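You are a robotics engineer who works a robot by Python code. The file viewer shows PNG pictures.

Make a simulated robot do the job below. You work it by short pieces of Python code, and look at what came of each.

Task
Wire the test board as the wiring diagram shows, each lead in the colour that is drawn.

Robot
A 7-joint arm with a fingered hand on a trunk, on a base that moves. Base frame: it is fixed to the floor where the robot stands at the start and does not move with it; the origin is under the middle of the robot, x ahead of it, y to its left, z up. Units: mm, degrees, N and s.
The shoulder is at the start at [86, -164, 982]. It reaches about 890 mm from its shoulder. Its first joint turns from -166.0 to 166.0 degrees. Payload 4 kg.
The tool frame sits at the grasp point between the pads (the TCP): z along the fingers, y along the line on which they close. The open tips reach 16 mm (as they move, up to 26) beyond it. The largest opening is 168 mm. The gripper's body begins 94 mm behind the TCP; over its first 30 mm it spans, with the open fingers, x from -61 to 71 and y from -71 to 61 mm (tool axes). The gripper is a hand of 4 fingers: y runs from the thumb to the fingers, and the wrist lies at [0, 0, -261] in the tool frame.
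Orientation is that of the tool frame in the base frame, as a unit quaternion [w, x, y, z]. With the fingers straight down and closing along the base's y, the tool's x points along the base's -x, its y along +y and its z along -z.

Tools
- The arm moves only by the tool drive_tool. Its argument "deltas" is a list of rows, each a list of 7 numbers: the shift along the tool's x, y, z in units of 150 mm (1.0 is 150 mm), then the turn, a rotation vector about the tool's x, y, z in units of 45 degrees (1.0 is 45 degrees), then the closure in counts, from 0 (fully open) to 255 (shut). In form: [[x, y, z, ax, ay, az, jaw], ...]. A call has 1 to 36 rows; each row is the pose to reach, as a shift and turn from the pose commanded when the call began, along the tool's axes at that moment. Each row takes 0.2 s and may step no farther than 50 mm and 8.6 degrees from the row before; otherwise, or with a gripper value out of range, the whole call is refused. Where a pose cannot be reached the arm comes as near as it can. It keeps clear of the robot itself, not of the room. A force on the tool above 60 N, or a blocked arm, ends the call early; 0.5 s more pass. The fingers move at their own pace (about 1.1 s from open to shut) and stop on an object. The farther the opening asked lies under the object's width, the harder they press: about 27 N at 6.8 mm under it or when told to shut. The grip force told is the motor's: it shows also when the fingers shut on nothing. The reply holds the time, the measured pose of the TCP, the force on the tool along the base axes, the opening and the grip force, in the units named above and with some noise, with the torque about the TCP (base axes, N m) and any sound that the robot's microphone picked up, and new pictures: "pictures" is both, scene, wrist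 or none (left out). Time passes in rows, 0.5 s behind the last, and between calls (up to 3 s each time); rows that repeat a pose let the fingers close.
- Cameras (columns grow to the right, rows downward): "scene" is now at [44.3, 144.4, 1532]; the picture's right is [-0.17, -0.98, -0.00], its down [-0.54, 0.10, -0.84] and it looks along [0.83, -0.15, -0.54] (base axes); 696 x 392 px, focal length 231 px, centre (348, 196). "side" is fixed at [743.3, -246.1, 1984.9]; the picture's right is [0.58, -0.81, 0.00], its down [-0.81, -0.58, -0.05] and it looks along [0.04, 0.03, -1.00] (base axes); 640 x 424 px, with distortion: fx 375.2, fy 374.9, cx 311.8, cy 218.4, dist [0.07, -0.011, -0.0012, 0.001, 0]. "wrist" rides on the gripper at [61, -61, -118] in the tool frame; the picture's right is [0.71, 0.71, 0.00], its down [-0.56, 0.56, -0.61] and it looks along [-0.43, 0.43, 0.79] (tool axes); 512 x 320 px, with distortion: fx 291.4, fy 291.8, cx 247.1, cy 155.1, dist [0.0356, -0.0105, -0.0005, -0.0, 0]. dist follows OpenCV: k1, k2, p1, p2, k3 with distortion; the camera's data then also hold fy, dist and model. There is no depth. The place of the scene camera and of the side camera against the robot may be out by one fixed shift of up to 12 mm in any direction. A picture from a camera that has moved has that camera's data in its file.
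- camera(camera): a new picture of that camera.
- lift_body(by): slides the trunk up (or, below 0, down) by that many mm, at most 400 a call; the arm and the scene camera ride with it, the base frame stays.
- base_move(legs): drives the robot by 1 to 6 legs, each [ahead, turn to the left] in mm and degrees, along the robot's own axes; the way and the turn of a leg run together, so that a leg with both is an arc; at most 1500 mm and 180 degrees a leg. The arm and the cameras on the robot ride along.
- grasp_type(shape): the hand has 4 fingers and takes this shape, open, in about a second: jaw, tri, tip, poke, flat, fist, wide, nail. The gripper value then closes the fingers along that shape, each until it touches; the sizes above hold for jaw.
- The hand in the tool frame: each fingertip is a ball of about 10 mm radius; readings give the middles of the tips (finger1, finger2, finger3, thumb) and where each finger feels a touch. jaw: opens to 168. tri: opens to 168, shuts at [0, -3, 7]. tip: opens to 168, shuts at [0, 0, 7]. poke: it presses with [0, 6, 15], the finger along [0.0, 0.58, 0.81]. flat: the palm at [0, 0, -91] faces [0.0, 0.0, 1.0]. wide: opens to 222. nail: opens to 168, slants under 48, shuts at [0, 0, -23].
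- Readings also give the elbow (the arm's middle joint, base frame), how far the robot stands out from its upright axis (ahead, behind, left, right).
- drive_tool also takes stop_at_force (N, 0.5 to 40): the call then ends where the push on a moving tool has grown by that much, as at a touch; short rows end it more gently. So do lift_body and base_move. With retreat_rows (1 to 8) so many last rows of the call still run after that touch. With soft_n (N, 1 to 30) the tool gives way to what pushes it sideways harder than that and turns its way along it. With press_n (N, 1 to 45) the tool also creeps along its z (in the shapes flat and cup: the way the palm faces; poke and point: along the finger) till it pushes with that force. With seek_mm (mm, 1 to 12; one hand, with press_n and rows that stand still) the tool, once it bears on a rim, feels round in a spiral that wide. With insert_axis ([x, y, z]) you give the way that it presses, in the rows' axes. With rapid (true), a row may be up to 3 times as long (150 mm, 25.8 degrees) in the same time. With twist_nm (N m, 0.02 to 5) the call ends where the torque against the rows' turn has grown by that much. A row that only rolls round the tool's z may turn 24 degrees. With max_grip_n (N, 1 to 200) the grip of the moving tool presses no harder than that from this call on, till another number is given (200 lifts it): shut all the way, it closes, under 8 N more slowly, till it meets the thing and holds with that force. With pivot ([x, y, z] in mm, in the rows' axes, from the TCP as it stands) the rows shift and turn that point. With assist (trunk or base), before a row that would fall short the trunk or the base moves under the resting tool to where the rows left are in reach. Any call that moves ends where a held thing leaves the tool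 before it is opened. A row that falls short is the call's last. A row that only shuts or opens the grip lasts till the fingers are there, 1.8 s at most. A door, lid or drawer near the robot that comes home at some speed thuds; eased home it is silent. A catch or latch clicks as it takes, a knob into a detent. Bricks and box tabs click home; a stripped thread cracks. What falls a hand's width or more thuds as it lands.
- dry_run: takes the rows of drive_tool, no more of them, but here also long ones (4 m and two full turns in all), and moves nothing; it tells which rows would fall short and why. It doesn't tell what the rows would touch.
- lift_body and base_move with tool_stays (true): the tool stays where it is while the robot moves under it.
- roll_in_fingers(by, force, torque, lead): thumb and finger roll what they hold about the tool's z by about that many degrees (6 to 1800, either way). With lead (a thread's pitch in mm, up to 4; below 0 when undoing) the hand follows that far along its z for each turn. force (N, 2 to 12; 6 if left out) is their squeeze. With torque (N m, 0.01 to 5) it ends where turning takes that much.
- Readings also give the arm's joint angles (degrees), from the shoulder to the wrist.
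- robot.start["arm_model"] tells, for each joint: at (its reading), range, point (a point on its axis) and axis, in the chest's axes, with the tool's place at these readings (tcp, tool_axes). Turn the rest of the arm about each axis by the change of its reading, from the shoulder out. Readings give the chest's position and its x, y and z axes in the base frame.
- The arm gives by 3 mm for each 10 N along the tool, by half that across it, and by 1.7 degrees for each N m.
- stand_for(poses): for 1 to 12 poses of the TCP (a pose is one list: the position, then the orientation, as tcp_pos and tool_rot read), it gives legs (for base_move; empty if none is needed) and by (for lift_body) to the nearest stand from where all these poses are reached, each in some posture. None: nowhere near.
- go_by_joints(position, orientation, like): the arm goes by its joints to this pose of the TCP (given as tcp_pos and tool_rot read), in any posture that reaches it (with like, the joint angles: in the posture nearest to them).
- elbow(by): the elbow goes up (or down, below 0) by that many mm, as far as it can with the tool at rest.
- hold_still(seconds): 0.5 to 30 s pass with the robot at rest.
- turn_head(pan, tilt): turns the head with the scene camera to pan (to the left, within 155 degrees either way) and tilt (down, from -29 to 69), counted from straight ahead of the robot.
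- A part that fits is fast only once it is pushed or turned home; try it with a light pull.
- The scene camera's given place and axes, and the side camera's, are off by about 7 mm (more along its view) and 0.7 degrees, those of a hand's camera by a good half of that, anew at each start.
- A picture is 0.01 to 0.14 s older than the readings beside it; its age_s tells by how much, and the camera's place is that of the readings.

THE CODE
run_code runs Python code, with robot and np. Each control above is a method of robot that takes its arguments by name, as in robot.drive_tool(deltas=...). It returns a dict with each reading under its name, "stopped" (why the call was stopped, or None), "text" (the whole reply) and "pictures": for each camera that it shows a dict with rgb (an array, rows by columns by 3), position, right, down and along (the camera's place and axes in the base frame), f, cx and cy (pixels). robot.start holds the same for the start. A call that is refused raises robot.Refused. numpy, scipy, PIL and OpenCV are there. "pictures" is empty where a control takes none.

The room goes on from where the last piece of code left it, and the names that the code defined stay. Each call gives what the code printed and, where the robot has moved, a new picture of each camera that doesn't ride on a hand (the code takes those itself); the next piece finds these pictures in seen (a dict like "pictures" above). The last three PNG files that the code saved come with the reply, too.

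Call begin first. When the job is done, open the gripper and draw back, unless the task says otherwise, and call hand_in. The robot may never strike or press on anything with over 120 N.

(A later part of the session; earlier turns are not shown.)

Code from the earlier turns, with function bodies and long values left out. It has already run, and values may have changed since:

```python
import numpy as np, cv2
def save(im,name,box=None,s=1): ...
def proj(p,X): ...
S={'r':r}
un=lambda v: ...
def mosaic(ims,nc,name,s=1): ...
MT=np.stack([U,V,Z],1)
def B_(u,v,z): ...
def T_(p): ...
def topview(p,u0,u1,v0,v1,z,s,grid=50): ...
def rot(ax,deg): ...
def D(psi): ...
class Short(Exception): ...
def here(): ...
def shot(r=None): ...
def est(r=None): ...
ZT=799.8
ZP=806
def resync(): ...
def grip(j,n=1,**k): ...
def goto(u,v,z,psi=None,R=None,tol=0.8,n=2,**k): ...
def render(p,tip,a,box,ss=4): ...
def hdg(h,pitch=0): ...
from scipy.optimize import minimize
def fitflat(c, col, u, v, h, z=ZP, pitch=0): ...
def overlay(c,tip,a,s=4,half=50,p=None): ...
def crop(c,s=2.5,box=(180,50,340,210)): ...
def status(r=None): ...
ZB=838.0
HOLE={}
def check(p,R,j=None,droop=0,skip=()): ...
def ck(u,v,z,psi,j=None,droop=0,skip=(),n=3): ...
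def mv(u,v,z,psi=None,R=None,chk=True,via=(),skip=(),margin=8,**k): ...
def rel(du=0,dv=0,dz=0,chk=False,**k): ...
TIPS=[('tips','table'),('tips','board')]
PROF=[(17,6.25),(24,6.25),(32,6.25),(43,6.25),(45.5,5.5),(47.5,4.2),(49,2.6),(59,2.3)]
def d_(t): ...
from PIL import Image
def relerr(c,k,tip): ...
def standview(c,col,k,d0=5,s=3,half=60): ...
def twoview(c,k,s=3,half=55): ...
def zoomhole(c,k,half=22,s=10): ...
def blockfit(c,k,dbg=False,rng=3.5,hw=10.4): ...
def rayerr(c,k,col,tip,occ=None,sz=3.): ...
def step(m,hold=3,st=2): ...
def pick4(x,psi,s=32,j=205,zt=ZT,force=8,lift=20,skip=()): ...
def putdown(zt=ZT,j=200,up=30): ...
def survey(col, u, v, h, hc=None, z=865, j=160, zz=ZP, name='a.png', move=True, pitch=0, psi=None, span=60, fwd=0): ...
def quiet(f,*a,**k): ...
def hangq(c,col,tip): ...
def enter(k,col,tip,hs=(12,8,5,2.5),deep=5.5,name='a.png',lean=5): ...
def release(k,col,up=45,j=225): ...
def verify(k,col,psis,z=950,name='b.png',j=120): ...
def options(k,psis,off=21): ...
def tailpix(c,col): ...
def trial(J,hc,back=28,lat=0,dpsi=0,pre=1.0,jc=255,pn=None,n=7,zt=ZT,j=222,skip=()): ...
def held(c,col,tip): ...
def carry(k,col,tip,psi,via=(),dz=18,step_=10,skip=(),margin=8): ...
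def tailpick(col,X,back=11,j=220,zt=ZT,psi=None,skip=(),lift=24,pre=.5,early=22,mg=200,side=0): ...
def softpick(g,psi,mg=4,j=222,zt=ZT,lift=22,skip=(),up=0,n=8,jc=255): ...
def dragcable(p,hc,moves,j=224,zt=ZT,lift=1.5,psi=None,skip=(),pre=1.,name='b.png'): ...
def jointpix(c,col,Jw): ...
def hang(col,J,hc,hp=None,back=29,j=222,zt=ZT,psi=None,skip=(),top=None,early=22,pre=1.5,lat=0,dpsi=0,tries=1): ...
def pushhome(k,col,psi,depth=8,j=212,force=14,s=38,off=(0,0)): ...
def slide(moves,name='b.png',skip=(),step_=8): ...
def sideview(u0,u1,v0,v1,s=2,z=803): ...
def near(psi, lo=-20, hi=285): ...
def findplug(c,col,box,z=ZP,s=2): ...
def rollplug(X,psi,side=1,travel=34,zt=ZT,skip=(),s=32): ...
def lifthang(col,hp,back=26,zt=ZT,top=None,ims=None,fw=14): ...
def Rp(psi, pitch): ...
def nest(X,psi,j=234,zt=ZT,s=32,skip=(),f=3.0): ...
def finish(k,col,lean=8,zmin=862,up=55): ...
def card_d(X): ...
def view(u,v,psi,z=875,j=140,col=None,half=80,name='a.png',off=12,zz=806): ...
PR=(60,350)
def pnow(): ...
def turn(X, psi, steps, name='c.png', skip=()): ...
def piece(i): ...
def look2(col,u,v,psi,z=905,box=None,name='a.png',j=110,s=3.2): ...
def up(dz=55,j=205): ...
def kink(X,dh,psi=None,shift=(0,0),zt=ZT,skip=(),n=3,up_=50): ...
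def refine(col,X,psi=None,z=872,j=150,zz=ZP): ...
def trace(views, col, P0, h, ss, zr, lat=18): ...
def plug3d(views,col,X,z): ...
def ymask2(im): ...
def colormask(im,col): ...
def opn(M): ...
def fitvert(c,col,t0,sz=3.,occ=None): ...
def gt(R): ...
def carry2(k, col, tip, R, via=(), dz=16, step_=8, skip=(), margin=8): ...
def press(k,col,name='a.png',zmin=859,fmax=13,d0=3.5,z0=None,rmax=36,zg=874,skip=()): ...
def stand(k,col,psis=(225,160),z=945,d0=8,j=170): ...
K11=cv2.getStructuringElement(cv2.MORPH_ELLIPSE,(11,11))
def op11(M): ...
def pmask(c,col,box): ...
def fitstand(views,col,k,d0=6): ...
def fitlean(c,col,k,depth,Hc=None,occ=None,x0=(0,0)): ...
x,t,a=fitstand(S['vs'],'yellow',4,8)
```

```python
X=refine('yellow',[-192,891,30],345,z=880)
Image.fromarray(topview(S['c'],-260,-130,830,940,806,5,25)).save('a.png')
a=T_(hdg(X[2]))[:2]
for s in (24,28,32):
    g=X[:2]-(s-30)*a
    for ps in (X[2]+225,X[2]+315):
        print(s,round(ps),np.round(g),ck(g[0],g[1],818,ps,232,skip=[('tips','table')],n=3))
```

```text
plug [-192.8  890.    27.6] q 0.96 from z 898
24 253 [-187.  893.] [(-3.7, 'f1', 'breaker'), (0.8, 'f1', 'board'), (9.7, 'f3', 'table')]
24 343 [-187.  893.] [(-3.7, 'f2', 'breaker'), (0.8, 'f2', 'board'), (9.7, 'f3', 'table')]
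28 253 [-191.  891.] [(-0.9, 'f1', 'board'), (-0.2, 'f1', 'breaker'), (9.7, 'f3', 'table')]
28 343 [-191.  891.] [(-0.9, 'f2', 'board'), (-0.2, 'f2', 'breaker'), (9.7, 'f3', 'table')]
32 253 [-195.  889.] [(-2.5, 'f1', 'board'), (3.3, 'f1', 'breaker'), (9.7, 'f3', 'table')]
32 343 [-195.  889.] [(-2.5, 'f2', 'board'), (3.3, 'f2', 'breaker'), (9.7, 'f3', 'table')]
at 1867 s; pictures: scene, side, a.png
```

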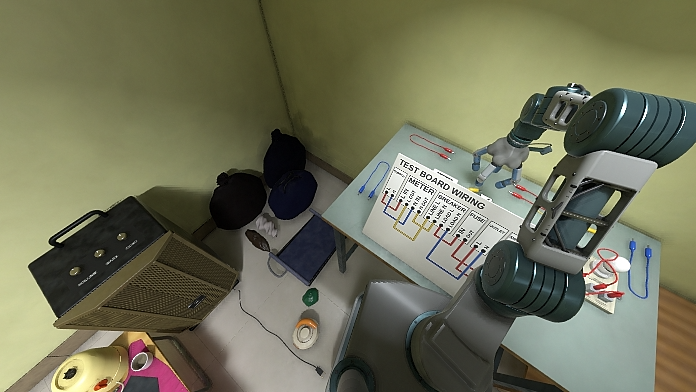

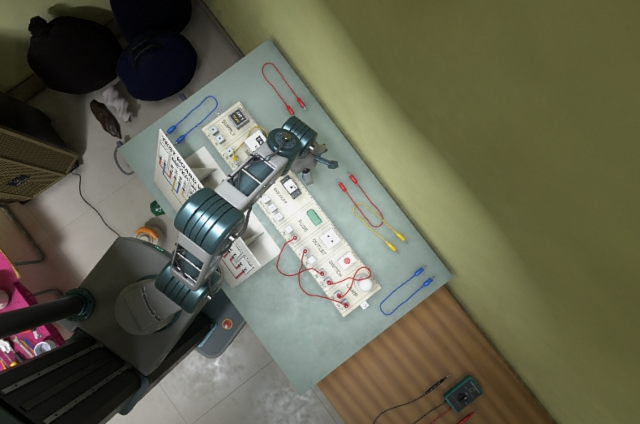

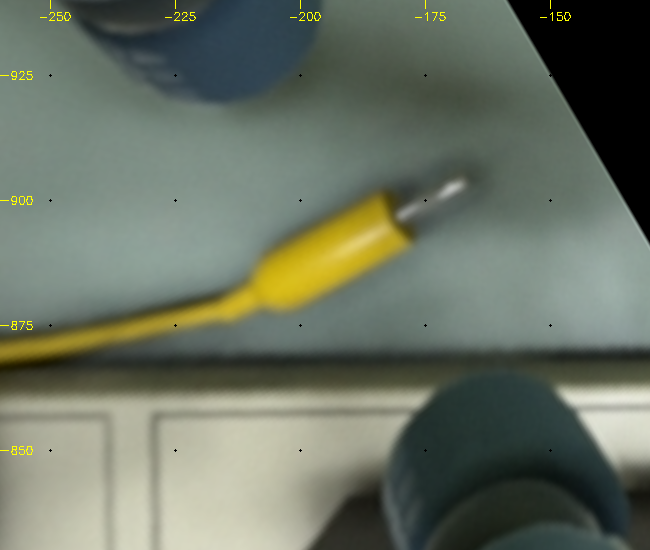

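```python
ps=X[2]+225;a3=hdg(X[2]);g=X[:2]+1*a
R=rot(a3,-8)@D(ps);print(T_(R[:,2]))
t=np.array([g[0],g[1],806.])-17*T_(R[:,2])
print(t,check(B_(*t),R,240,0,[('tips','table')])[:3])
r=mv(g[0],g[1]+10,880,R=R,j=240,step=15,skip=TIPS)
r=goto(t[0],t[1],t[2]+20,R=R,step=10,hold=1,skip=TIPS,margin=3,tol=.7)
r=quiet(mv,t[0],t[1],t[2]-4,chk=False,step=3,stop_at_force=2.5,pictures='wrist');status();ims=[crop(shot(r),1.6,(120,20,380,260))]
r=rel(dz=-.8,hold=1);print(T_(r['force']))
r=rel(-8,30,0,step=6,hold=1,pictures='wrist');status();ims.append(crop(shot(r),1.6,(120,20,380,260)))
mosaic(ims,2,'a.png')
```

```text
[ 0.1 -0.1 -1. ]
[-193.   892.5  822.8] [(4.1, 'f1', 'breaker'), (6.6, 'f1', 'board'), (12.6, 'f2', 'table')]
at [-193.5  892.3  823.3] gap 10.0 grip 0.1 F [-0.4  0.8  2. ] tips [[14, 0, 7], [0, 14, 7], [-14, 0, 7], [0, -14, 8]] touch [[10.8, 5.1, 12.2], [3.6, 10.7, 14.1], [-10.5, -4.7, 14.8], [-5.0, -8.9, 12.2]] 
[ 0.3 -0.1  1.6]
at [-200.3  921.4  823.4] gap 9.3 grip 0.1 F [ 0.3 -2.4  4.7] tips [[15, 1, 7], [0, 14, 7], [-14, 0, 7], [-1, -14, 7]] touch [[13.4, 4.3, 15.0], None, None, [-3.7, -11.5, 13.8]]
at 1877 s; pictures: scene, side, a.png
```

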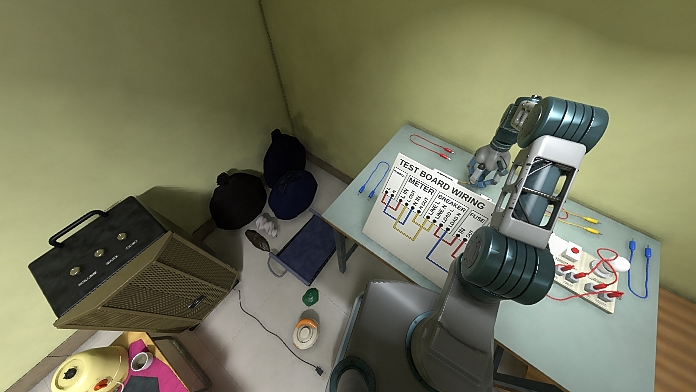

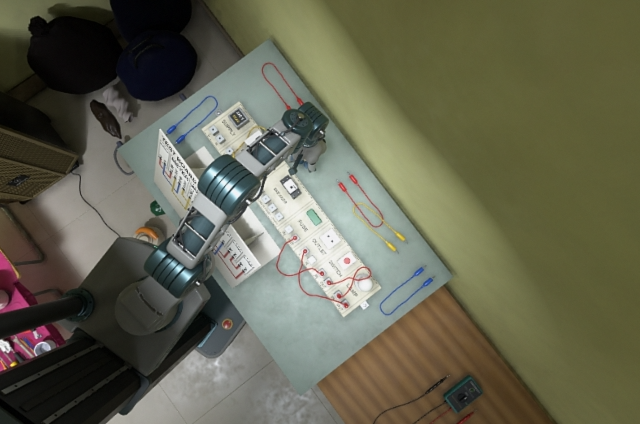

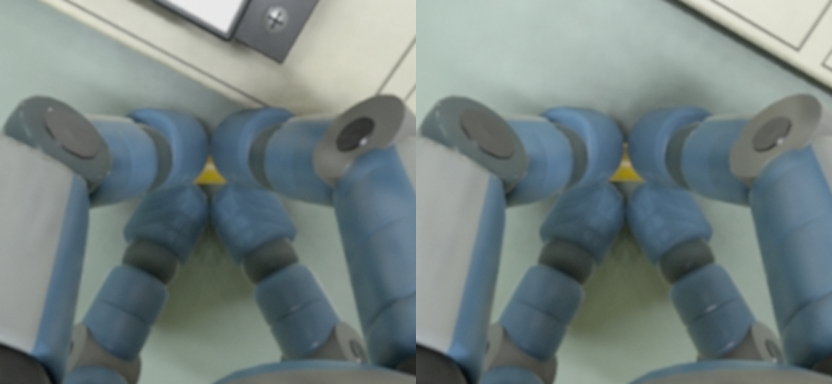

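```python
up(50,215)
X=refine('yellow',[-200,919,28],343,z=880)
ps=X[2]+315;grip(222,3)
c=quiet(pick4,X,ps,j=222,lift=30);status();ims=[]
for w in [(-215,915,900,ps),(-205,890,945,ps),(-165,905,930,ps-5),(-150,925,860,ps-10)]:
    r=mv(*w,step=12,hold=1,pictures='wrist',skip=TIPS);ims.append(crop(shot(r),1.,(80,0,440,320)))
status();mosaic(ims,4,'c.png')
putdown(j=205,up=55)
L=look2('yellow',-200,900,320,z=925,box=(-400,-100,760,980))
save(S['c']['rgb'],'b.png',s=2)
```

```text
plug [-200.6  920.2   26.4] q 0.96 from z 880
at [-202.8  920.5  847.9] gap 19.6 grip 5.4 F [ 0.5 -0.5 -1.4] tips [[18, 0, 6], [0, 18, 6], [-17, 0, 6], [1, -18, 6]] touch [[12.8, -4.5, 9.3], [-5.4, 12.8, 9.4], [-13.4, 4.4, 9.9], [5.1, -13.5, 8.5]] 
at [-151.4  926.   860.7] gap 19.7 grip 4.6 F [-0.5  0.2  0.2] tips [[18, 0, 6], [0, 18, 6], [-17, 0, 6], [0, -18, 6]] touch [[13.2, -4.8, 9.7], [-4.9, 13.1, 9.0], [-11.6, 4.1, 9.2], [5.1, -13.5, 8.9]] 
[[-161.8, 921.3, 27.2], [-377.5, 857.3, 80.5], [-375.3, 822.9, 274.7]]
at 1907 s; pictures: scene, side, c.png, a.png, b.png
```

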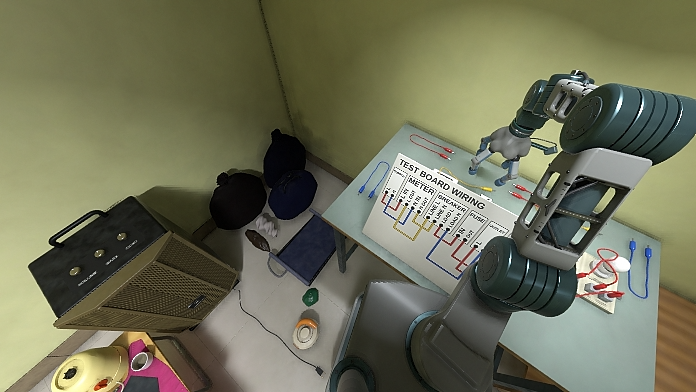

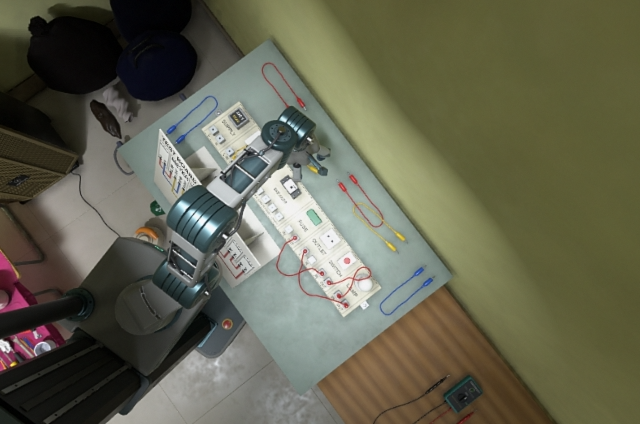

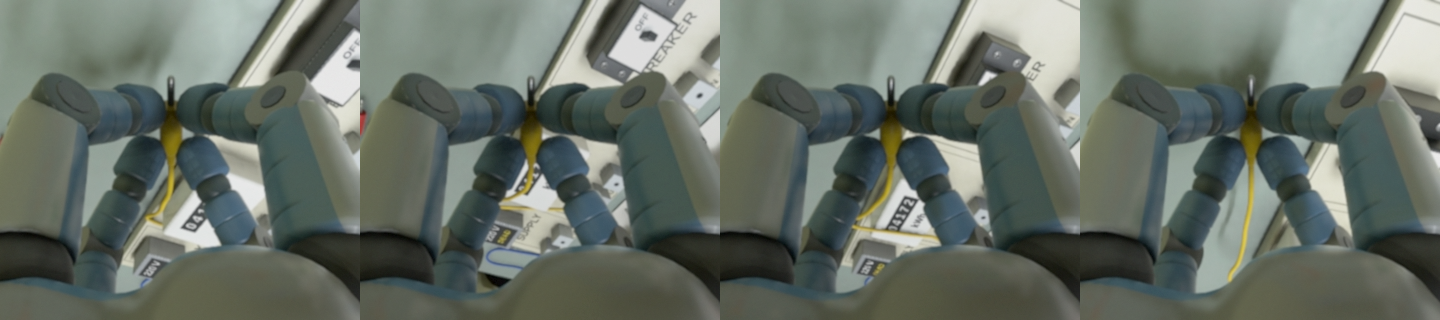

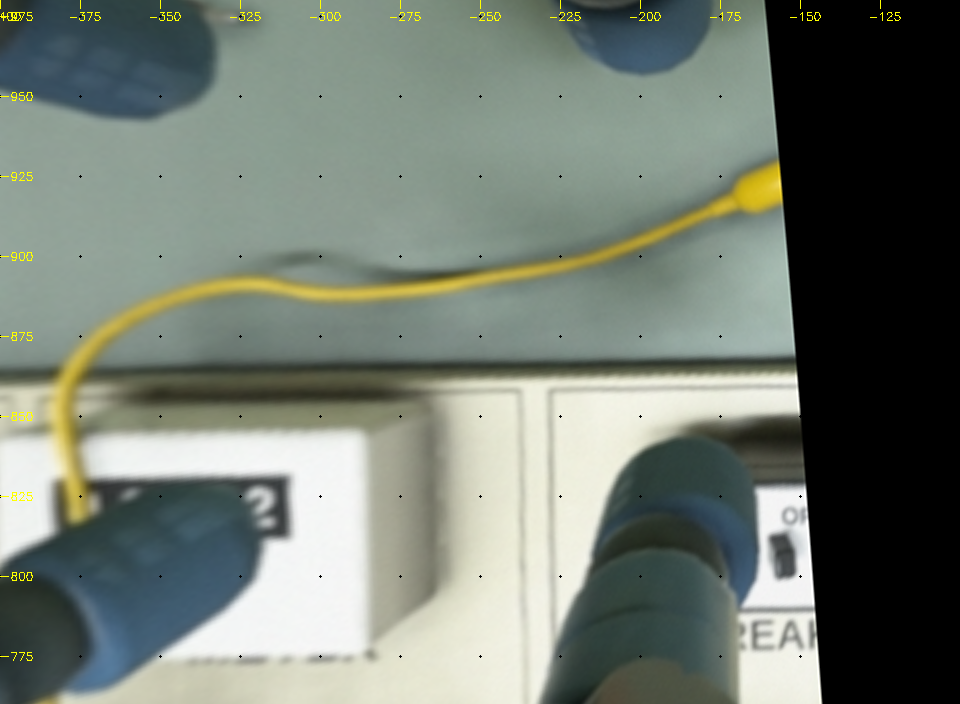

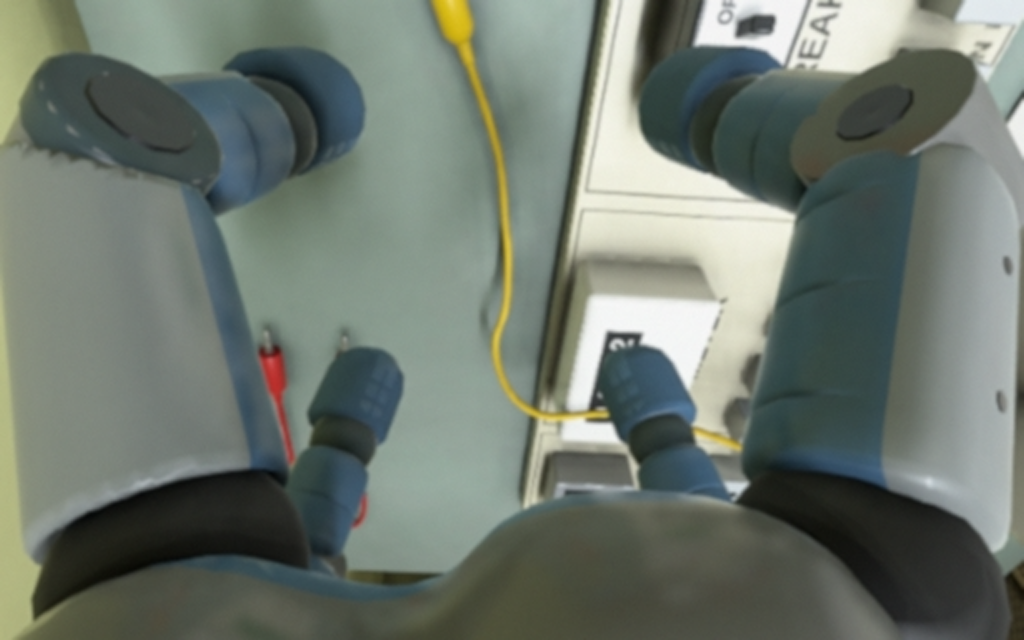

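```python
def cable3d(col,X,hc,zz=ZP,z=None,dps=(0,-70),ss=range(8,62,6),zr=None,j=150,lat=16):
    J=np.array(X[:2])-27*T_(hdg(X[2]))[:2];m=J-14*T_(hdg(hc))[:2];vs=[]
    p0=min([p for p in [hc-45+360*i for i in range(-2,3)] if PR[0]-20<=p<=PR[1]+20],key=lambda p:abs(p-pnow()))
    for dp in dps:
        ps=p0+dp;p=m+10*T_(hdg(ps+45))[:2];zc=z or zz+66
        while ck(p[0],p[1],zc,ps,j,n=1)[0][0]<9 and zc<zz+130: zc+=6
        r=mv(p[0],p[1],zc,ps,j=j,hold=2,step=25,pictures='wrist');vs.append(shot(r))
    xs=[fitflat(c,col,*X,zz) for c in vs];x=xs[0][0];print('plug',[(np.round(a,1).tolist(),round(b,2)) for a,b in xs])
    J=x[:2]-27*T_(hdg(x[2]))[:2]
    P=trace(vs,col,J,hc,ss,zr or (zz-8,zz+40),lat);print('joint',J);print(np.round(P,1).tolist())
    ims=[]
    for c in vs:
        im=cv2.resize(c['rgb'][:220,130:370],None,fx=2.5,fy=2.5,interpolation=cv2.INTER_CUBIC)
        for q in proj(c,np.vstack([P[:,:3],[*J,zz]])@MT.T): cv2.circle(im,tuple(map(int,(q-[130,0]+.5)*2.5)),3,(0,255,0),1)
        ims.append(im)
    mosaic(ims,len(ims),'a.png');S['vs']=vs
    return x,np.r_[J,zz],P
X,J,P=cable3d('yellow',[-153,926,25],22)
```

```text
plug [([-153.9, 925.1, 22.4], 0.98), ([-167.5, 918.6, 22.5], 0.72)]
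joint [-178.9  914.8]
[[-186.2, 911.5, 805.1, 1.0], [-191.7, 909.2, 804.7, 1.0], [-197.3, 906.9, 804.4, 1.0], [-202.8, 904.6, 804.3, 1.0], [-208.4, 902.4, 804.6, 1.0], [-214.1, 900.5, 804.4, 1.0], [-219.9, 898.9, 804.8, 1.0], [-225.9, 897.6, 805.2, 1.0], [-231.9, 896.6, 805.7, 1.0]]
at 1911 s; pictures: scene, side, a.png
```

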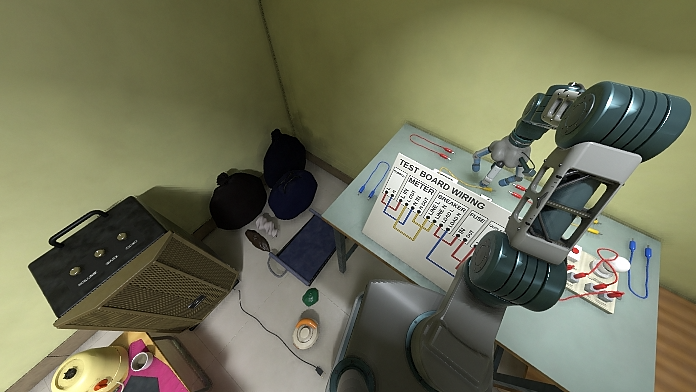

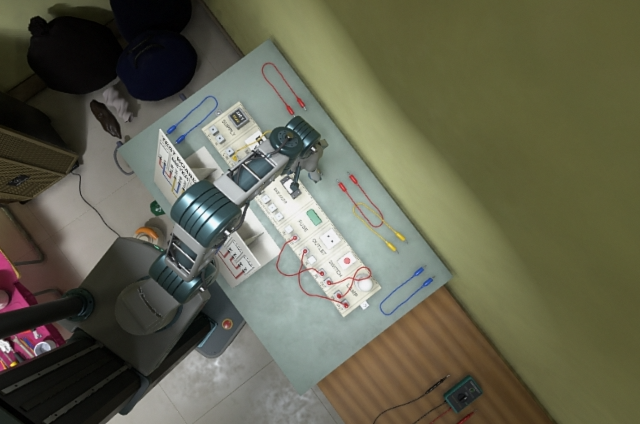

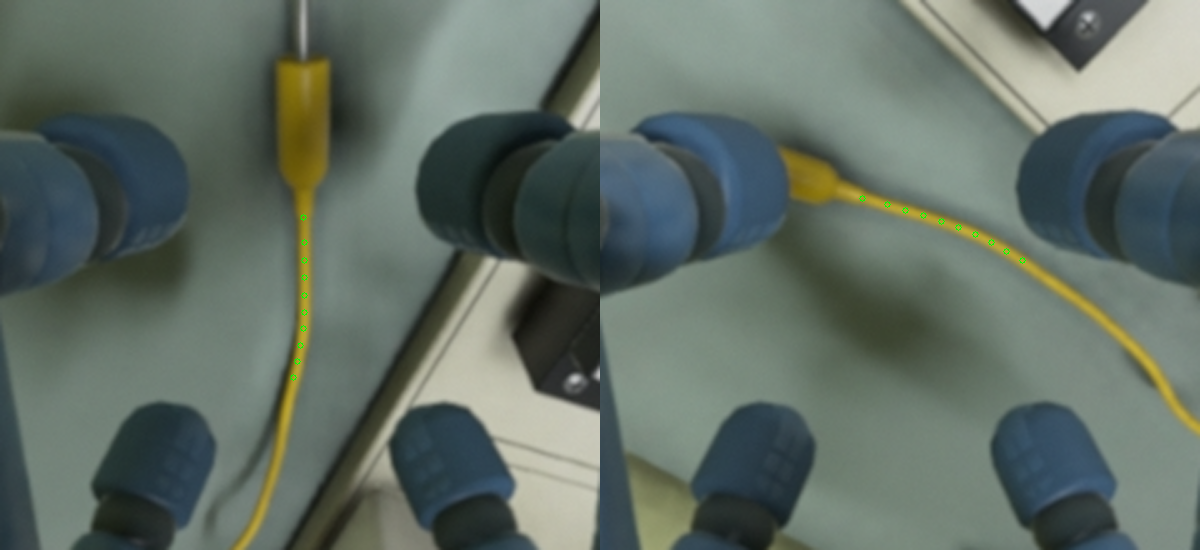

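```python
def pinchat(Pc,hc,psi=None,pitch=0,j=222,mg=6,zt=ZT,skip=(),margin=3,pre=1.):
    # Pc: point of the cable to lie between the four tips
    if psi is None: psi=min([p for p in [hc-45+360*i for i in range(-2,3)] if PR[0]-20<=p<=PR[1]+20],key=lambda p:abs(p-pnow()))
    R=Rp(psi,pitch);z_=T_(R[:,2]);t=np.array(Pc)-9*z_;sk=TIPS+list(skip)
    low=t[2]<zt+20+12*abs(np.sin(np.radians(pitch)))
    if low: t=t+z_/z_[2]*(zt+19+12*abs(np.sin(np.radians(pitch)))-t[2])*.5*np.array([1,1,0])+[0,0,0];t[2]=zt+19
    r=mv(t[0],t[1],max(t[2]+45,min(here()[2],t[2]+70)),R=R,j=j,step=15,skip=sk,margin=margin)
    r=goto(t[0],t[1],t[2]+16,R=R,step=8,hold=1,skip=sk,margin=margin,tol=.7)
    w=check(B_(*t),R,j,0,sk)[0];assert w[0]>-1,w
    r=quiet(mv,t[0],t[1],t[2]-(7 if low else 0),chk=False,step=3,stop_at_force=2,pictures='wrist');ims=[crop(shot(r),2,(150,0,350,220))]
    if est()[2]>t[2]+5: status();mosaic(ims,1,'a.png');raise Short('early')
    if low: r=rel(dz=-pre,hold=1)
    z0=est()[2];r=grip(255,7,max_grip_n=mg,pictures='wrist');ims.append(crop(shot(r),2,(150,0,350,220)))
    print('pinched at',est(),'from z %.1f'%z0,'F',T_(r['force']),'low' if low else 'air');resync();S['ims']=ims
pinchat([-205.7,903.6,804.4],22,mg=200,pre=1.5)
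ims=S['ims'];r=rel(dz=8,step=4,hold=1);resync()
bk=-T_(hdg(22))
r=rel(*(bk*9+[0,4,0]),step=12,hold=2,pictures='wrist');ims.append(crop(shot(r),2,(150,0,350,220)))
r=rel(dz=22,step=5,hold=2,pictures='wrist');ims.append(crop(shot(r),2,(150,0,350,220)))
mosaic(ims,4,'a.png',.9);status()
```

```text
pinched at [-203.5  903.2  819. ] from z 818.0 F [ 1.7 -1.2  8.7] low
at [-213.4  903.8  846.1] gap 0.0 grip 27.2 F [ 0.5 -0.  -0. ] tips [[10, 0, 8], [0, 9, 9], [-10, 1, 9], [0, -9, 8]] touch None
at 1925 s; pictures: scene, side, a.png
```

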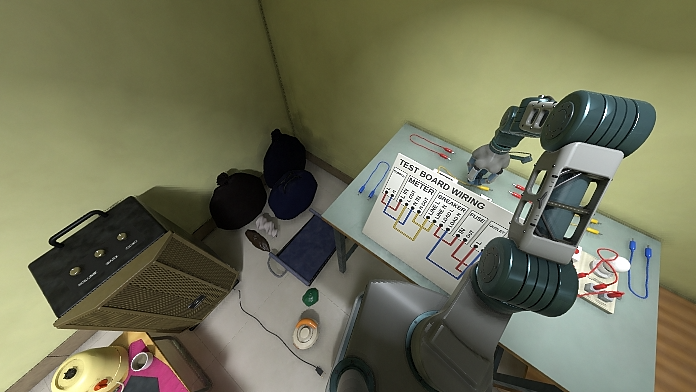

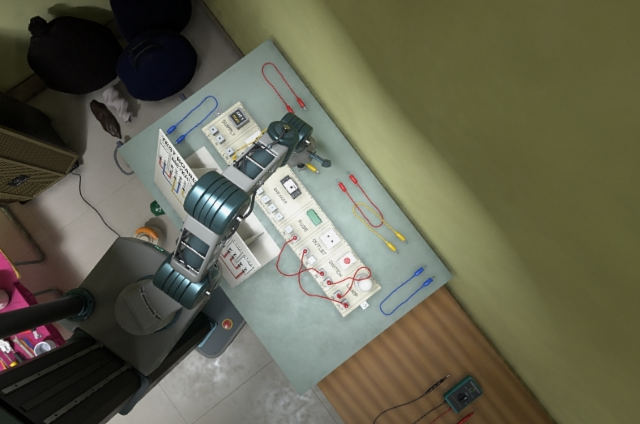

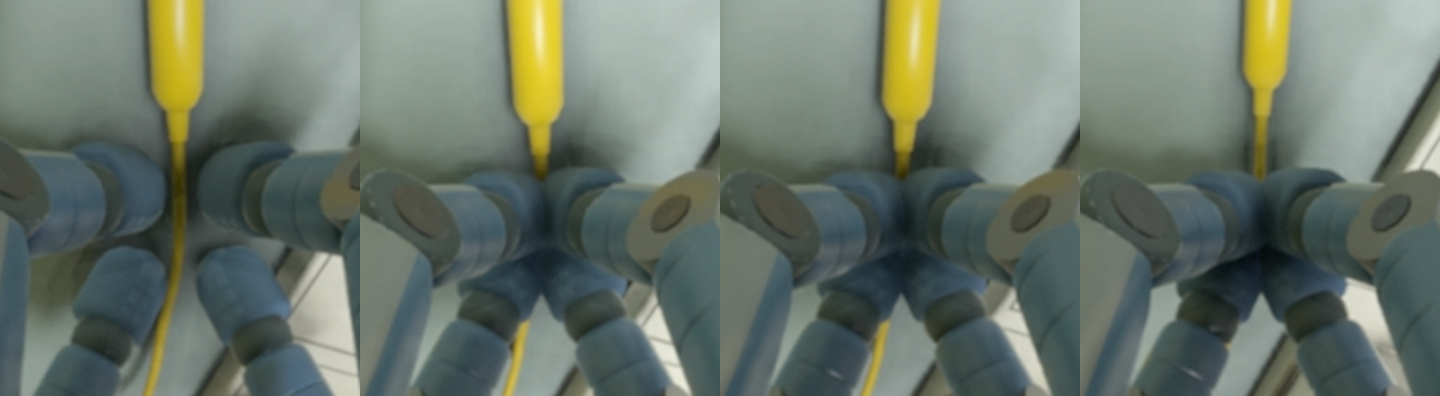

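```python
grip(180,3);r=rel(dz=30,step=10)
L=look2('yellow',-160,920,337,z=885,box=(-220,-100,870,970),j=150)
X=refine('yellow',L[0],L[0][2]+315,z=875)
ps=X[2]+315;grip(222,3)
c=quiet(pick4,X,ps,j=222,lift=30);status();ims=[]
ZM=853.
def tometer(h,mid=(-277,845),via=(),zt=ZM,dps=-45):
    ims=[];g=np.array(mid)-2*T_(hdg(h))[:2]
    for w in list(via)+[(g[0],g[1],zt+42,h+dps)]:
        r=mv(*w,step=12,ang=5,hold=1,pictures='wrist',skip=TIPS);ims.append(crop(shot(r),1.,(80,0,440,320)))
    status();assert S['r']['finger_gap']>10
    r=goto(g[0],g[1],zt+26,step=6,chk=False);r=quiet(mv,g[0],g[1],zt+15,chk=False,step=3,stop_at_force=1.5,pictures='wrist');print('set down at',est(),r['stopped']);ims.append(crop(shot(r),1.,(80,0,440,320)))
    grip(215,3,max_grip_n=200);r=rel(dz=45,step=8,hold=1,pictures='wrist');resync();ims.append(crop(shot(r),1.,(80,0,440,320)))
    mosaic(ims,len(ims),'c.png',.9)
tometer(315,via=[(-190,925,900,ps-5),(-250,885,910,300)])
```

```text
[[-164.9, 922.0, 19.2]]
plug [-165.   921.5   18.8] q 0.96 from z 875
at [-167.4  919.3  848.2] gap 18.4 grip 8.2 F [ 0.3 -0.3 -0.4] tips [[14, -1, 4], [0, 11, 3], [-10, -1, 3], [0, -16, 5]] touch [[11.5, -4.1, 13.0], None, None, [4.8, -15.3, 15.1]] 
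  stopped: stopped in row 3: the held thing left the tool; the commanded pose is now the measured one | at [-174.2  920.6  862.2] F [ 0.5 -0.4  0. ]
Traceback (most recent call last):
  File "code253", line 15, in <module>
    tometer(315,via=[(-190,925,900,ps-5),(-250,885,910,300)])
    ~~~~~~~^^^^^^^^^^^^^^^^^^^^^^^^^^^^^^^^^^^^^^^^^^^^^^^^^^
  File "code253", line 10, in tometer
    r=mv(*w,step=12,ang=5,hold=1,pictures='wrist',skip=TIPS);ims.append(crop(shot(r),1.,(80,0,440,320)))
  File "code67", line 73, in mv
    if r['stopped'] and 'stop_at_force' not in k: raise Short(r['stopped'])
                                                  ^^^^^^^^^^^^^^^^^^^^^^^^^
Short: stopped in row 3: the held thing left the tool; the commanded pose is now the measured one
at 1941 s; pictures: scene, side, a.png
```

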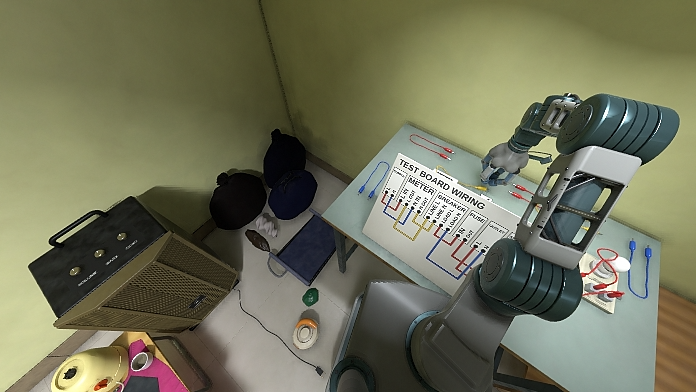

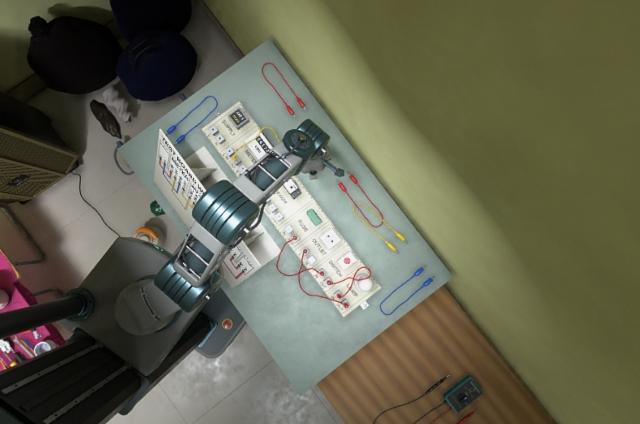

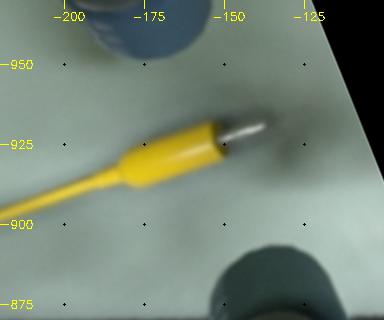

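```python
def gripok(r=None):
    r=r or S['r'];t=r.get('touch')
    return bool(t) and sum(x is not None for x in t)==4 and max(x[2] for x in t)<11.5 and r['finger_gap']>14
def bodypick(X,psi,j=210,zt=ZT,force=7,lift=25,skip=(),s=31,margin=4,R=None):
    a=T_(hdg(X[2]));g=np.array([X[0],X[1],0])-(s-30)*a;sk=TIPS+list(skip)
    r=mv(g[0],g[1],max(zt+50,min(here()[2],zt+80)),psi,j=j,step=20,skip=sk,margin=margin)
    goto(g[0],g[1],zt+34,psi,step=10,hold=1,skip=sk,margin=margin,tol=.7)
    w=ck(g[0],g[1],zt+18,psi,j,skip=sk,n=1)[0];assert w[0]>-1,w
    for i in range(3):
        r=quiet(mv,g[0],g[1],zt+12,chk=False,step=3,stop_at_force=2.5);z=est()[2]
        if z>zt+21.5: status();raise Short('early')
        r=rel(dz=-.5);r=grip(255,6,max_grip_n=force);resync();r=quiet(rel,dz=8,step=3,hold=3)
        if gripok(r): break
        print('poor grip',r.get('touch'));r=quiet(mv,g[0],g[1],zt+19,chk=False,step=3,stop_at_force=2);grip(j,3);resync();rel(dz=8)
    else: raise Short('no good grip')
    r=rel(dz=lift-8,step=6,pictures='wrist',hold=1);print('held: from z %.1f'%z,'gap',r['finger_gap'],[x and x[2] for x in r['touch']]);return shot(r)
grip(180,3,max_grip_n=200);resync();r=rel(dz=25,step=10)
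L=look2('yellow',-175,915,337,z=893,box=(-250,-100,865,970),j=150)
```

```text
[[-172.0, 914.6, 21.6]]
at 1944 s; pictures: scene, side, a.png
```

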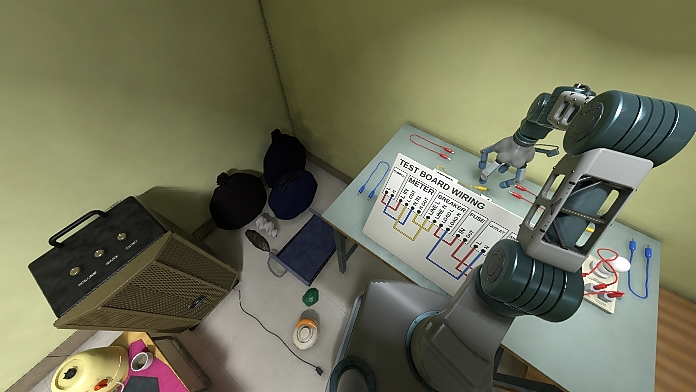

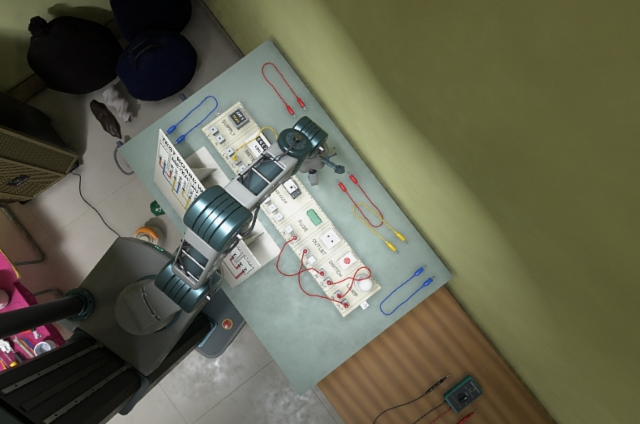

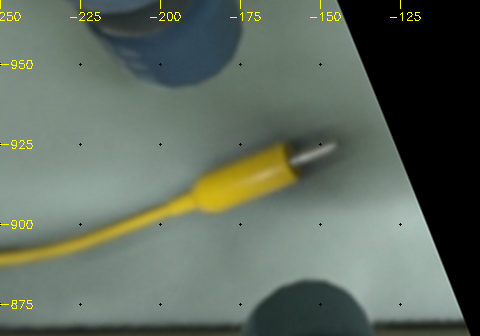

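```python
X=refine('yellow',L[0],L[0][2]+315,z=875)
ps=X[2]+315
c=bodypick(X,ps,margin=1)
tometer(315,via=[(-190,925,900,ps-5),(-250,885,910,300)])
```

```text
plug [-172.1  915.1   21.9] q 0.96 from z 875
poor grip [[13.4, -4.5, 15.7], [-2.2, 9.2, 10.8], [-9.2, 2.7, 11.7], [5.5, -14.4, 14.7]]
poor grip [[13.6, -4.5, 15.1], None, None, [4.9, -13.7, 14.6]]
poor grip [[14.1, -4.8, 16.7], [-2.8, 9.9, 12.7], [-10.6, 2.9, 12.4], [4.8, -13.8, 16.7]]
Traceback (most recent call last):
  File "code255", line 3, in <module>
    c=bodypick(X,ps,margin=1)
  File "code254", line 15, in bodypick
    else: raise Short('no good grip')
          ^^^^^^^^^^^^^^^^^^^^^^^^^^^
Short: no good grip
at 1974 s; pictures: scene, side
```

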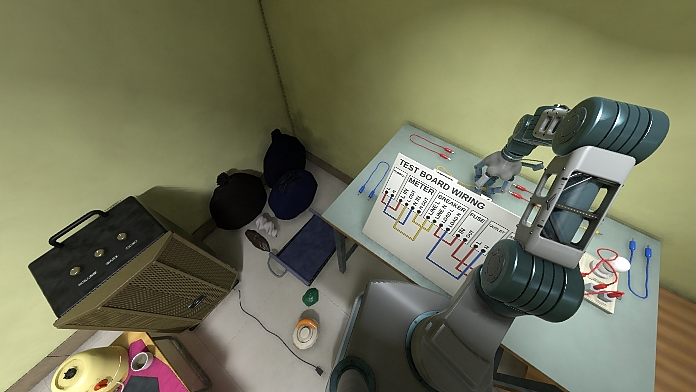

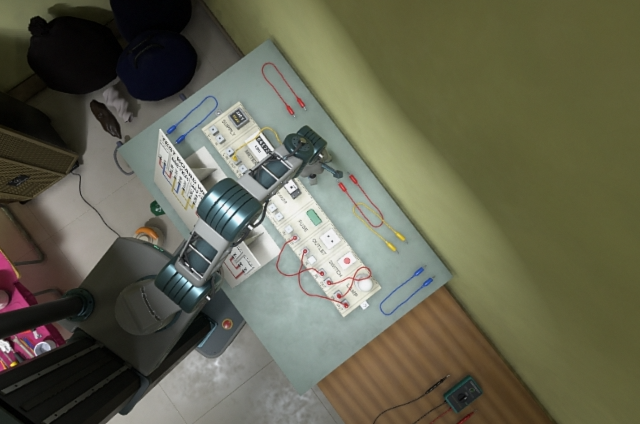

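```python
r=grip(200,2);r=rel(dz=6,hold=2,pictures='wrist');c=shot(r)
x,q=fitflat(c,'yellow',*X);print(x,q,est(),T_(c['tp']))
a=hdg(x[2]);ov=overlay(c,B_(x[0],x[1],ZP)+30*a,a,4,60)
mosaic([crop(c,3,(170,30,330,190)),ov],2,'a.png');print(PROF)
```

```text
[-166.9  917.3   21.2] 0.9634844660758972 [-172.9  914.1  834.8] [-173.1  914.5  834.9]
[(17, 6.25), (24, 6.25), (32, 6.25), (43, 6.25), (45.5, 5.5), (47.5, 4.2), (49, 2.6), (59, 2.3)]
at 1975 s; pictures: scene, side, a.png
```

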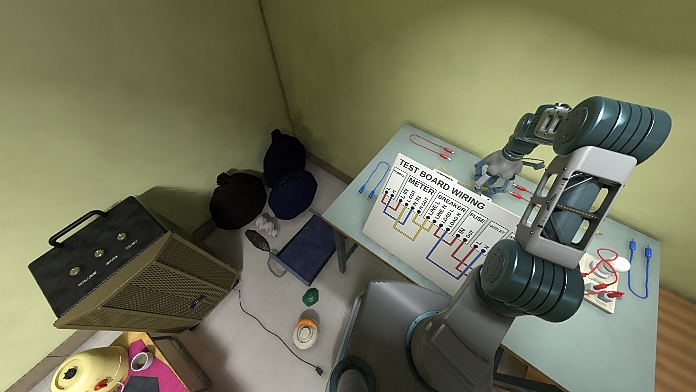

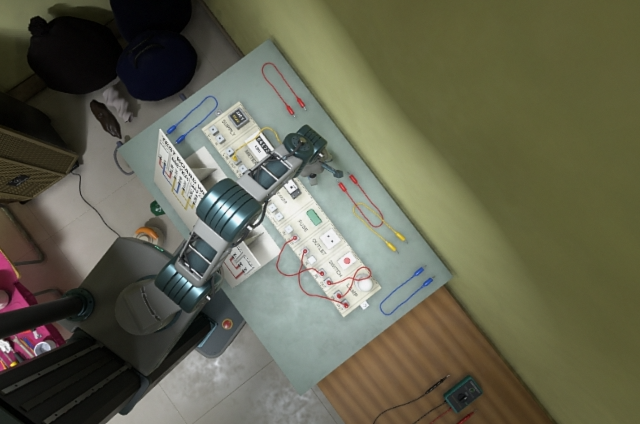

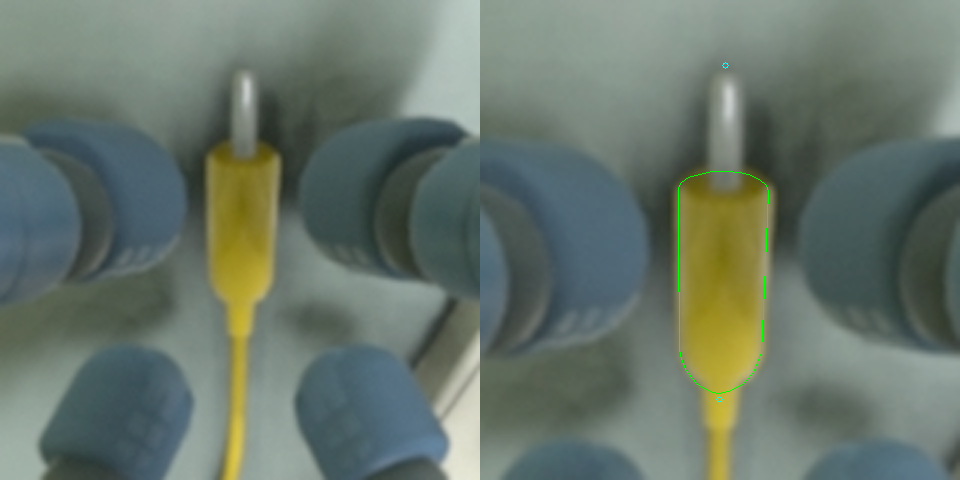

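```python
def bodypick(col,X,psi,j=208,zt=ZT,force=7,lift=25,skip=(),s=28.5,margin=4):
    X=np.array(X,float);sk=TIPS+list(skip);dps=psi-X[2]
    g=X[:2]-(s-30)*T_(hdg(X[2]))[:2]
    if np.hypot(*(here()[:2]-g))>12 or here()[2]>zt+60: r=mv(g[0],g[1],max(zt+50,min(here()[2],zt+80)),psi,j=j,step=20,skip=sk,margin=margin)
    for i in range(3):
        r=goto(g[0],g[1],zt+35,X[2]+dps,j=j,step=10,hold=2,skip=sk,margin=margin,tol=.7,pictures='wrist');c=shot()
        x,q=fitflat(c,col,*X,zt+6.2)
        if q>.85 and np.hypot(*(x[:2]-X[:2]))<9:
            X=x;g=X[:2]-(s-30)*T_(hdg(X[2]))[:2];goto(g[0],g[1],zt+30,X[2]+dps,step=5,hold=1,chk=False,tol=.6)
        else: print('no refit',x,q)
        w=ck(g[0],g[1],zt+18,X[2]+dps,j,skip=sk,n=1)[0];assert w[0]>-1.5,w
        r=quiet(rel,dz=-18,step=3,stop_at_force=2.5);z=est()[2]
        if z>zt+21.5: status();raise Short('early')
        r=rel(dz=-.5);r=grip(255,6,max_grip_n=force);resync();r=quiet(rel,dz=8,step=3,hold=3)
        if gripok(r): break
        t=r.get('touch');print('poor grip at s',s,t)
        ft=r['fingertips'];s+=-2 if np.hypot(*ft[0][:2])+np.hypot(*ft[3][:2])>np.hypot(*ft[1][:2])+np.hypot(*ft[2][:2]) else 2
        r=quiet(rel,dz=-9,step=3,stop_at_force=2);grip(j,3);resync()
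    else: raise Short('no good grip')
    r=rel(dz=lift-8,step=6,pictures='wrist',hold=1);print('held: from z %.1f'%z,'gap',r['finger_gap'],[x and x[2] for x in r['touch']]);return shot(r)
X=x;ps=X[2]+315
c=bodypick('yellow',X,ps,margin=1)
tometer(315,via=[(-190,925,900,ps-5),(-250,885,910,300)])
```

```text
Traceback (most recent call last):
  File "code257", line 14, in bodypick
    r=rel(dz=-.5);r=grip(255,6,max_grip_n=force);resync();r=quiet(rel,dz=8,step=3,hold=3)
                                                            ~~~~~^^^^^^^^^^^^^^^^^^^^^^^^
  File "code131", line 4, in quiet
    with contextlib.redirect_stdout(io.StringIO()): return f(*a,**k)
                                                           ~^^^^^^^^
  File "code67", line 78, in rel
    return mv(*(here()+[du,dv,dz]),chk=chk,**k)
  File "code67", line 73, in mv
    if r['stopped'] and 'stop_at_force' not in k: raise Short(r['stopped'])
                                                  ^^^^^^^^^^^^^^^^^^^^^^^^^
Short: stopped in row 6: the held thing left the tool; the commanded pose is now the measured one
at 1984 s; pictures: scene, side
```

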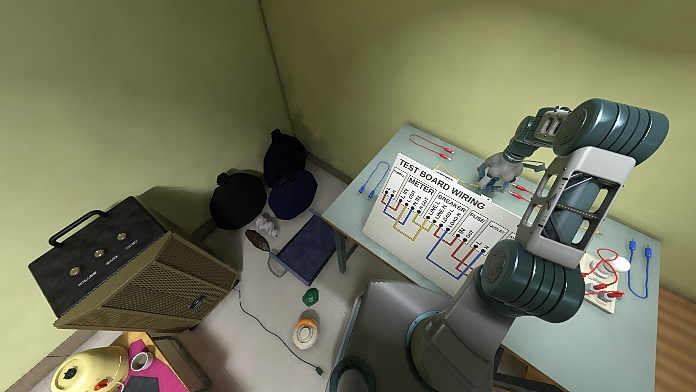

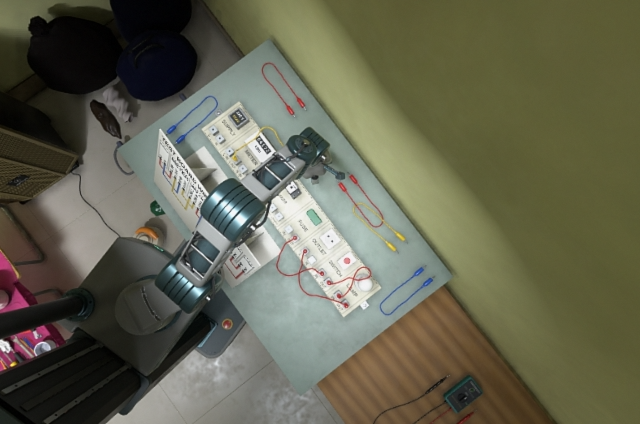

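```python
status();grip(208,3);resync();r=rel(dz=8,hold=2,pictures='wrist');c=shot(r)
x,q=fitflat(c,'yellow',*X);print(x,q)
g=x[:2]+1*T_(hdg(x[2]))[:2];ps=x[2]+315
goto(g[0],g[1],ZT+30,ps,step=5,hold=1,chk=False,tol=.6);status()
r=rel(dz=-18,step=3,stop_at_force=2.5,pictures='wrist');status();ims=[crop(shot(r),3,(170,30,330,190))]
for j in (216,222,230,255):
    r=grip(j,3,max_grip_n=7,pictures='wrist');status()
ims.append(crop(shot(r),3,(170,30,330,190)));mosaic(ims,2,'a.png')
```

```text
at [-166.   918.   825.7] gap 17.7 grip 6.4 F [-0.2  0.2  0.2] tips [[10, -1, 2], [0, 14, 5], [-14, 0, 5], [0, -14, 4]] touch [None, [-4.0, 12.8, 13.5], [-14.1, 5.4, 14.9], None] 
[-171.6  917.7   19.9] 0.9630348086357117
at [-170.4  917.9  829.7] gap 29.8 grip 0.1 F [-0.7 -0.1  0.2] tips [[25, 0, 7], [0, 25, 7], [-25, 0, 7], [0, -24, 7]] touch None 
at [-171.1  917.8  817.6] gap 31.2 grip 0.1 F [-0.2 -0.4  0.8] tips [[25, 0, 7], [0, 25, 7], [-25, 0, 7], [-1, -26, 7]] touch [None, [0.2, 25.7, 18.2], None, None] 
at [-169.8  917.5  818.8] gap 24.5 grip 1.2 F [0.  0.1 1.9] tips [[17, 0, 5], [1, 17, 5], [-16, 0, 4], [0, -20, 5]] touch [[12.7, -3.7, 11.0], [-3.5, 13.2, 11.3], [-11.9, 3.4, 10.9], None] 
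at [-169.8  917.2  818.3] gap 23.3 grip 5.0 F [0.2 0.  2.9] tips [[16, 0, 4], [0, 16, 4], [-16, 0, 3], [0, -18, 5]] touch [[11.6, -3.8, 9.6], [-4.0, 11.6, 10.6], [-11.7, 4.8, 9.6], [4.6, -14.1, 10.0]] 
at [-170.1  917.4  818.7] gap 23.3 grip 5.3 F [0.3 0.  2.8] tips [[16, 0, 4], [0, 16, 5], [-16, 0, 5], [0, -18, 5]] touch [[12.1, -4.8, 10.4], [-4.1, 12.5, 9.9], [-12.6, 3.6, 10.7], [3.8, -12.2, 9.4]] 
at [-170.2  917.4  818.8] gap 22.2 grip 4.5 F [ 0.1 -0.3  3.6] tips [[15, 0, 4], [0, 16, 5], [-16, 0, 5], [0, -17, 5]] touch [[11.1, -4.0, 9.7], [-4.0, 12.2, 10.7], [-12.2, 4.0, 9.7], [4.2, -13.0, 10.9]]
at 1995 s; pictures: scene, side, a.png
```

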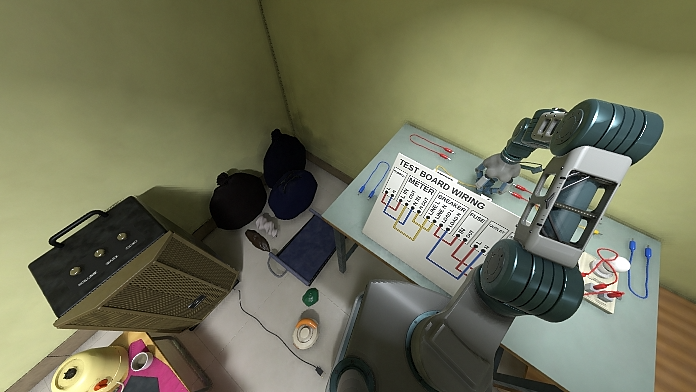

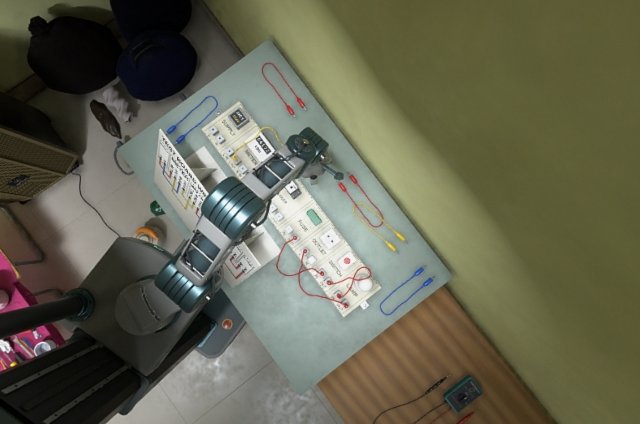

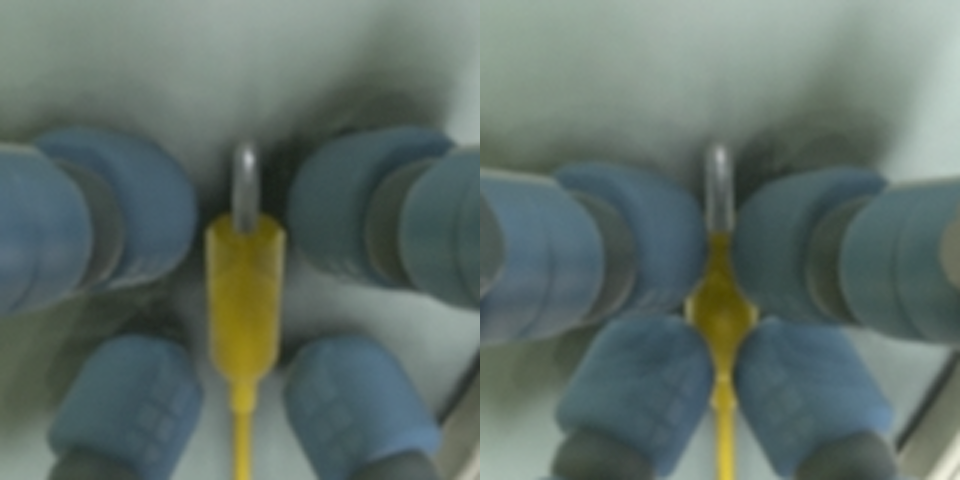

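```python
resync()
try:
    for i in range(4):
        r=rel(dz=3 if i<3 else 0,step=3,hold=2);status()
except Short as e: print(e)
```

```text
at [-169.6  917.7  819.9] gap 22.6 grip 5.5 F [-0.1 -0.2  1.2] tips [[14, 0, 4], [0, 15, 4], [-15, 0, 5], [0, -17, 5]] touch [[9.8, -4.1, 9.8], [-4.5, 12.4, 12.5], [-10.9, 4.5, 11.2], [4.6, -11.7, 10.7]] 
  stopped: stopped in row 3: the held thing left the tool; the commanded pose is now the measured one | at [-169.7  917.9  823. ] F [ 0.2 -0.4  0.6]
stopped in row 3: the held thing left the tool; the commanded pose is now the measured one
at 1997 s; pictures: scene, side
```

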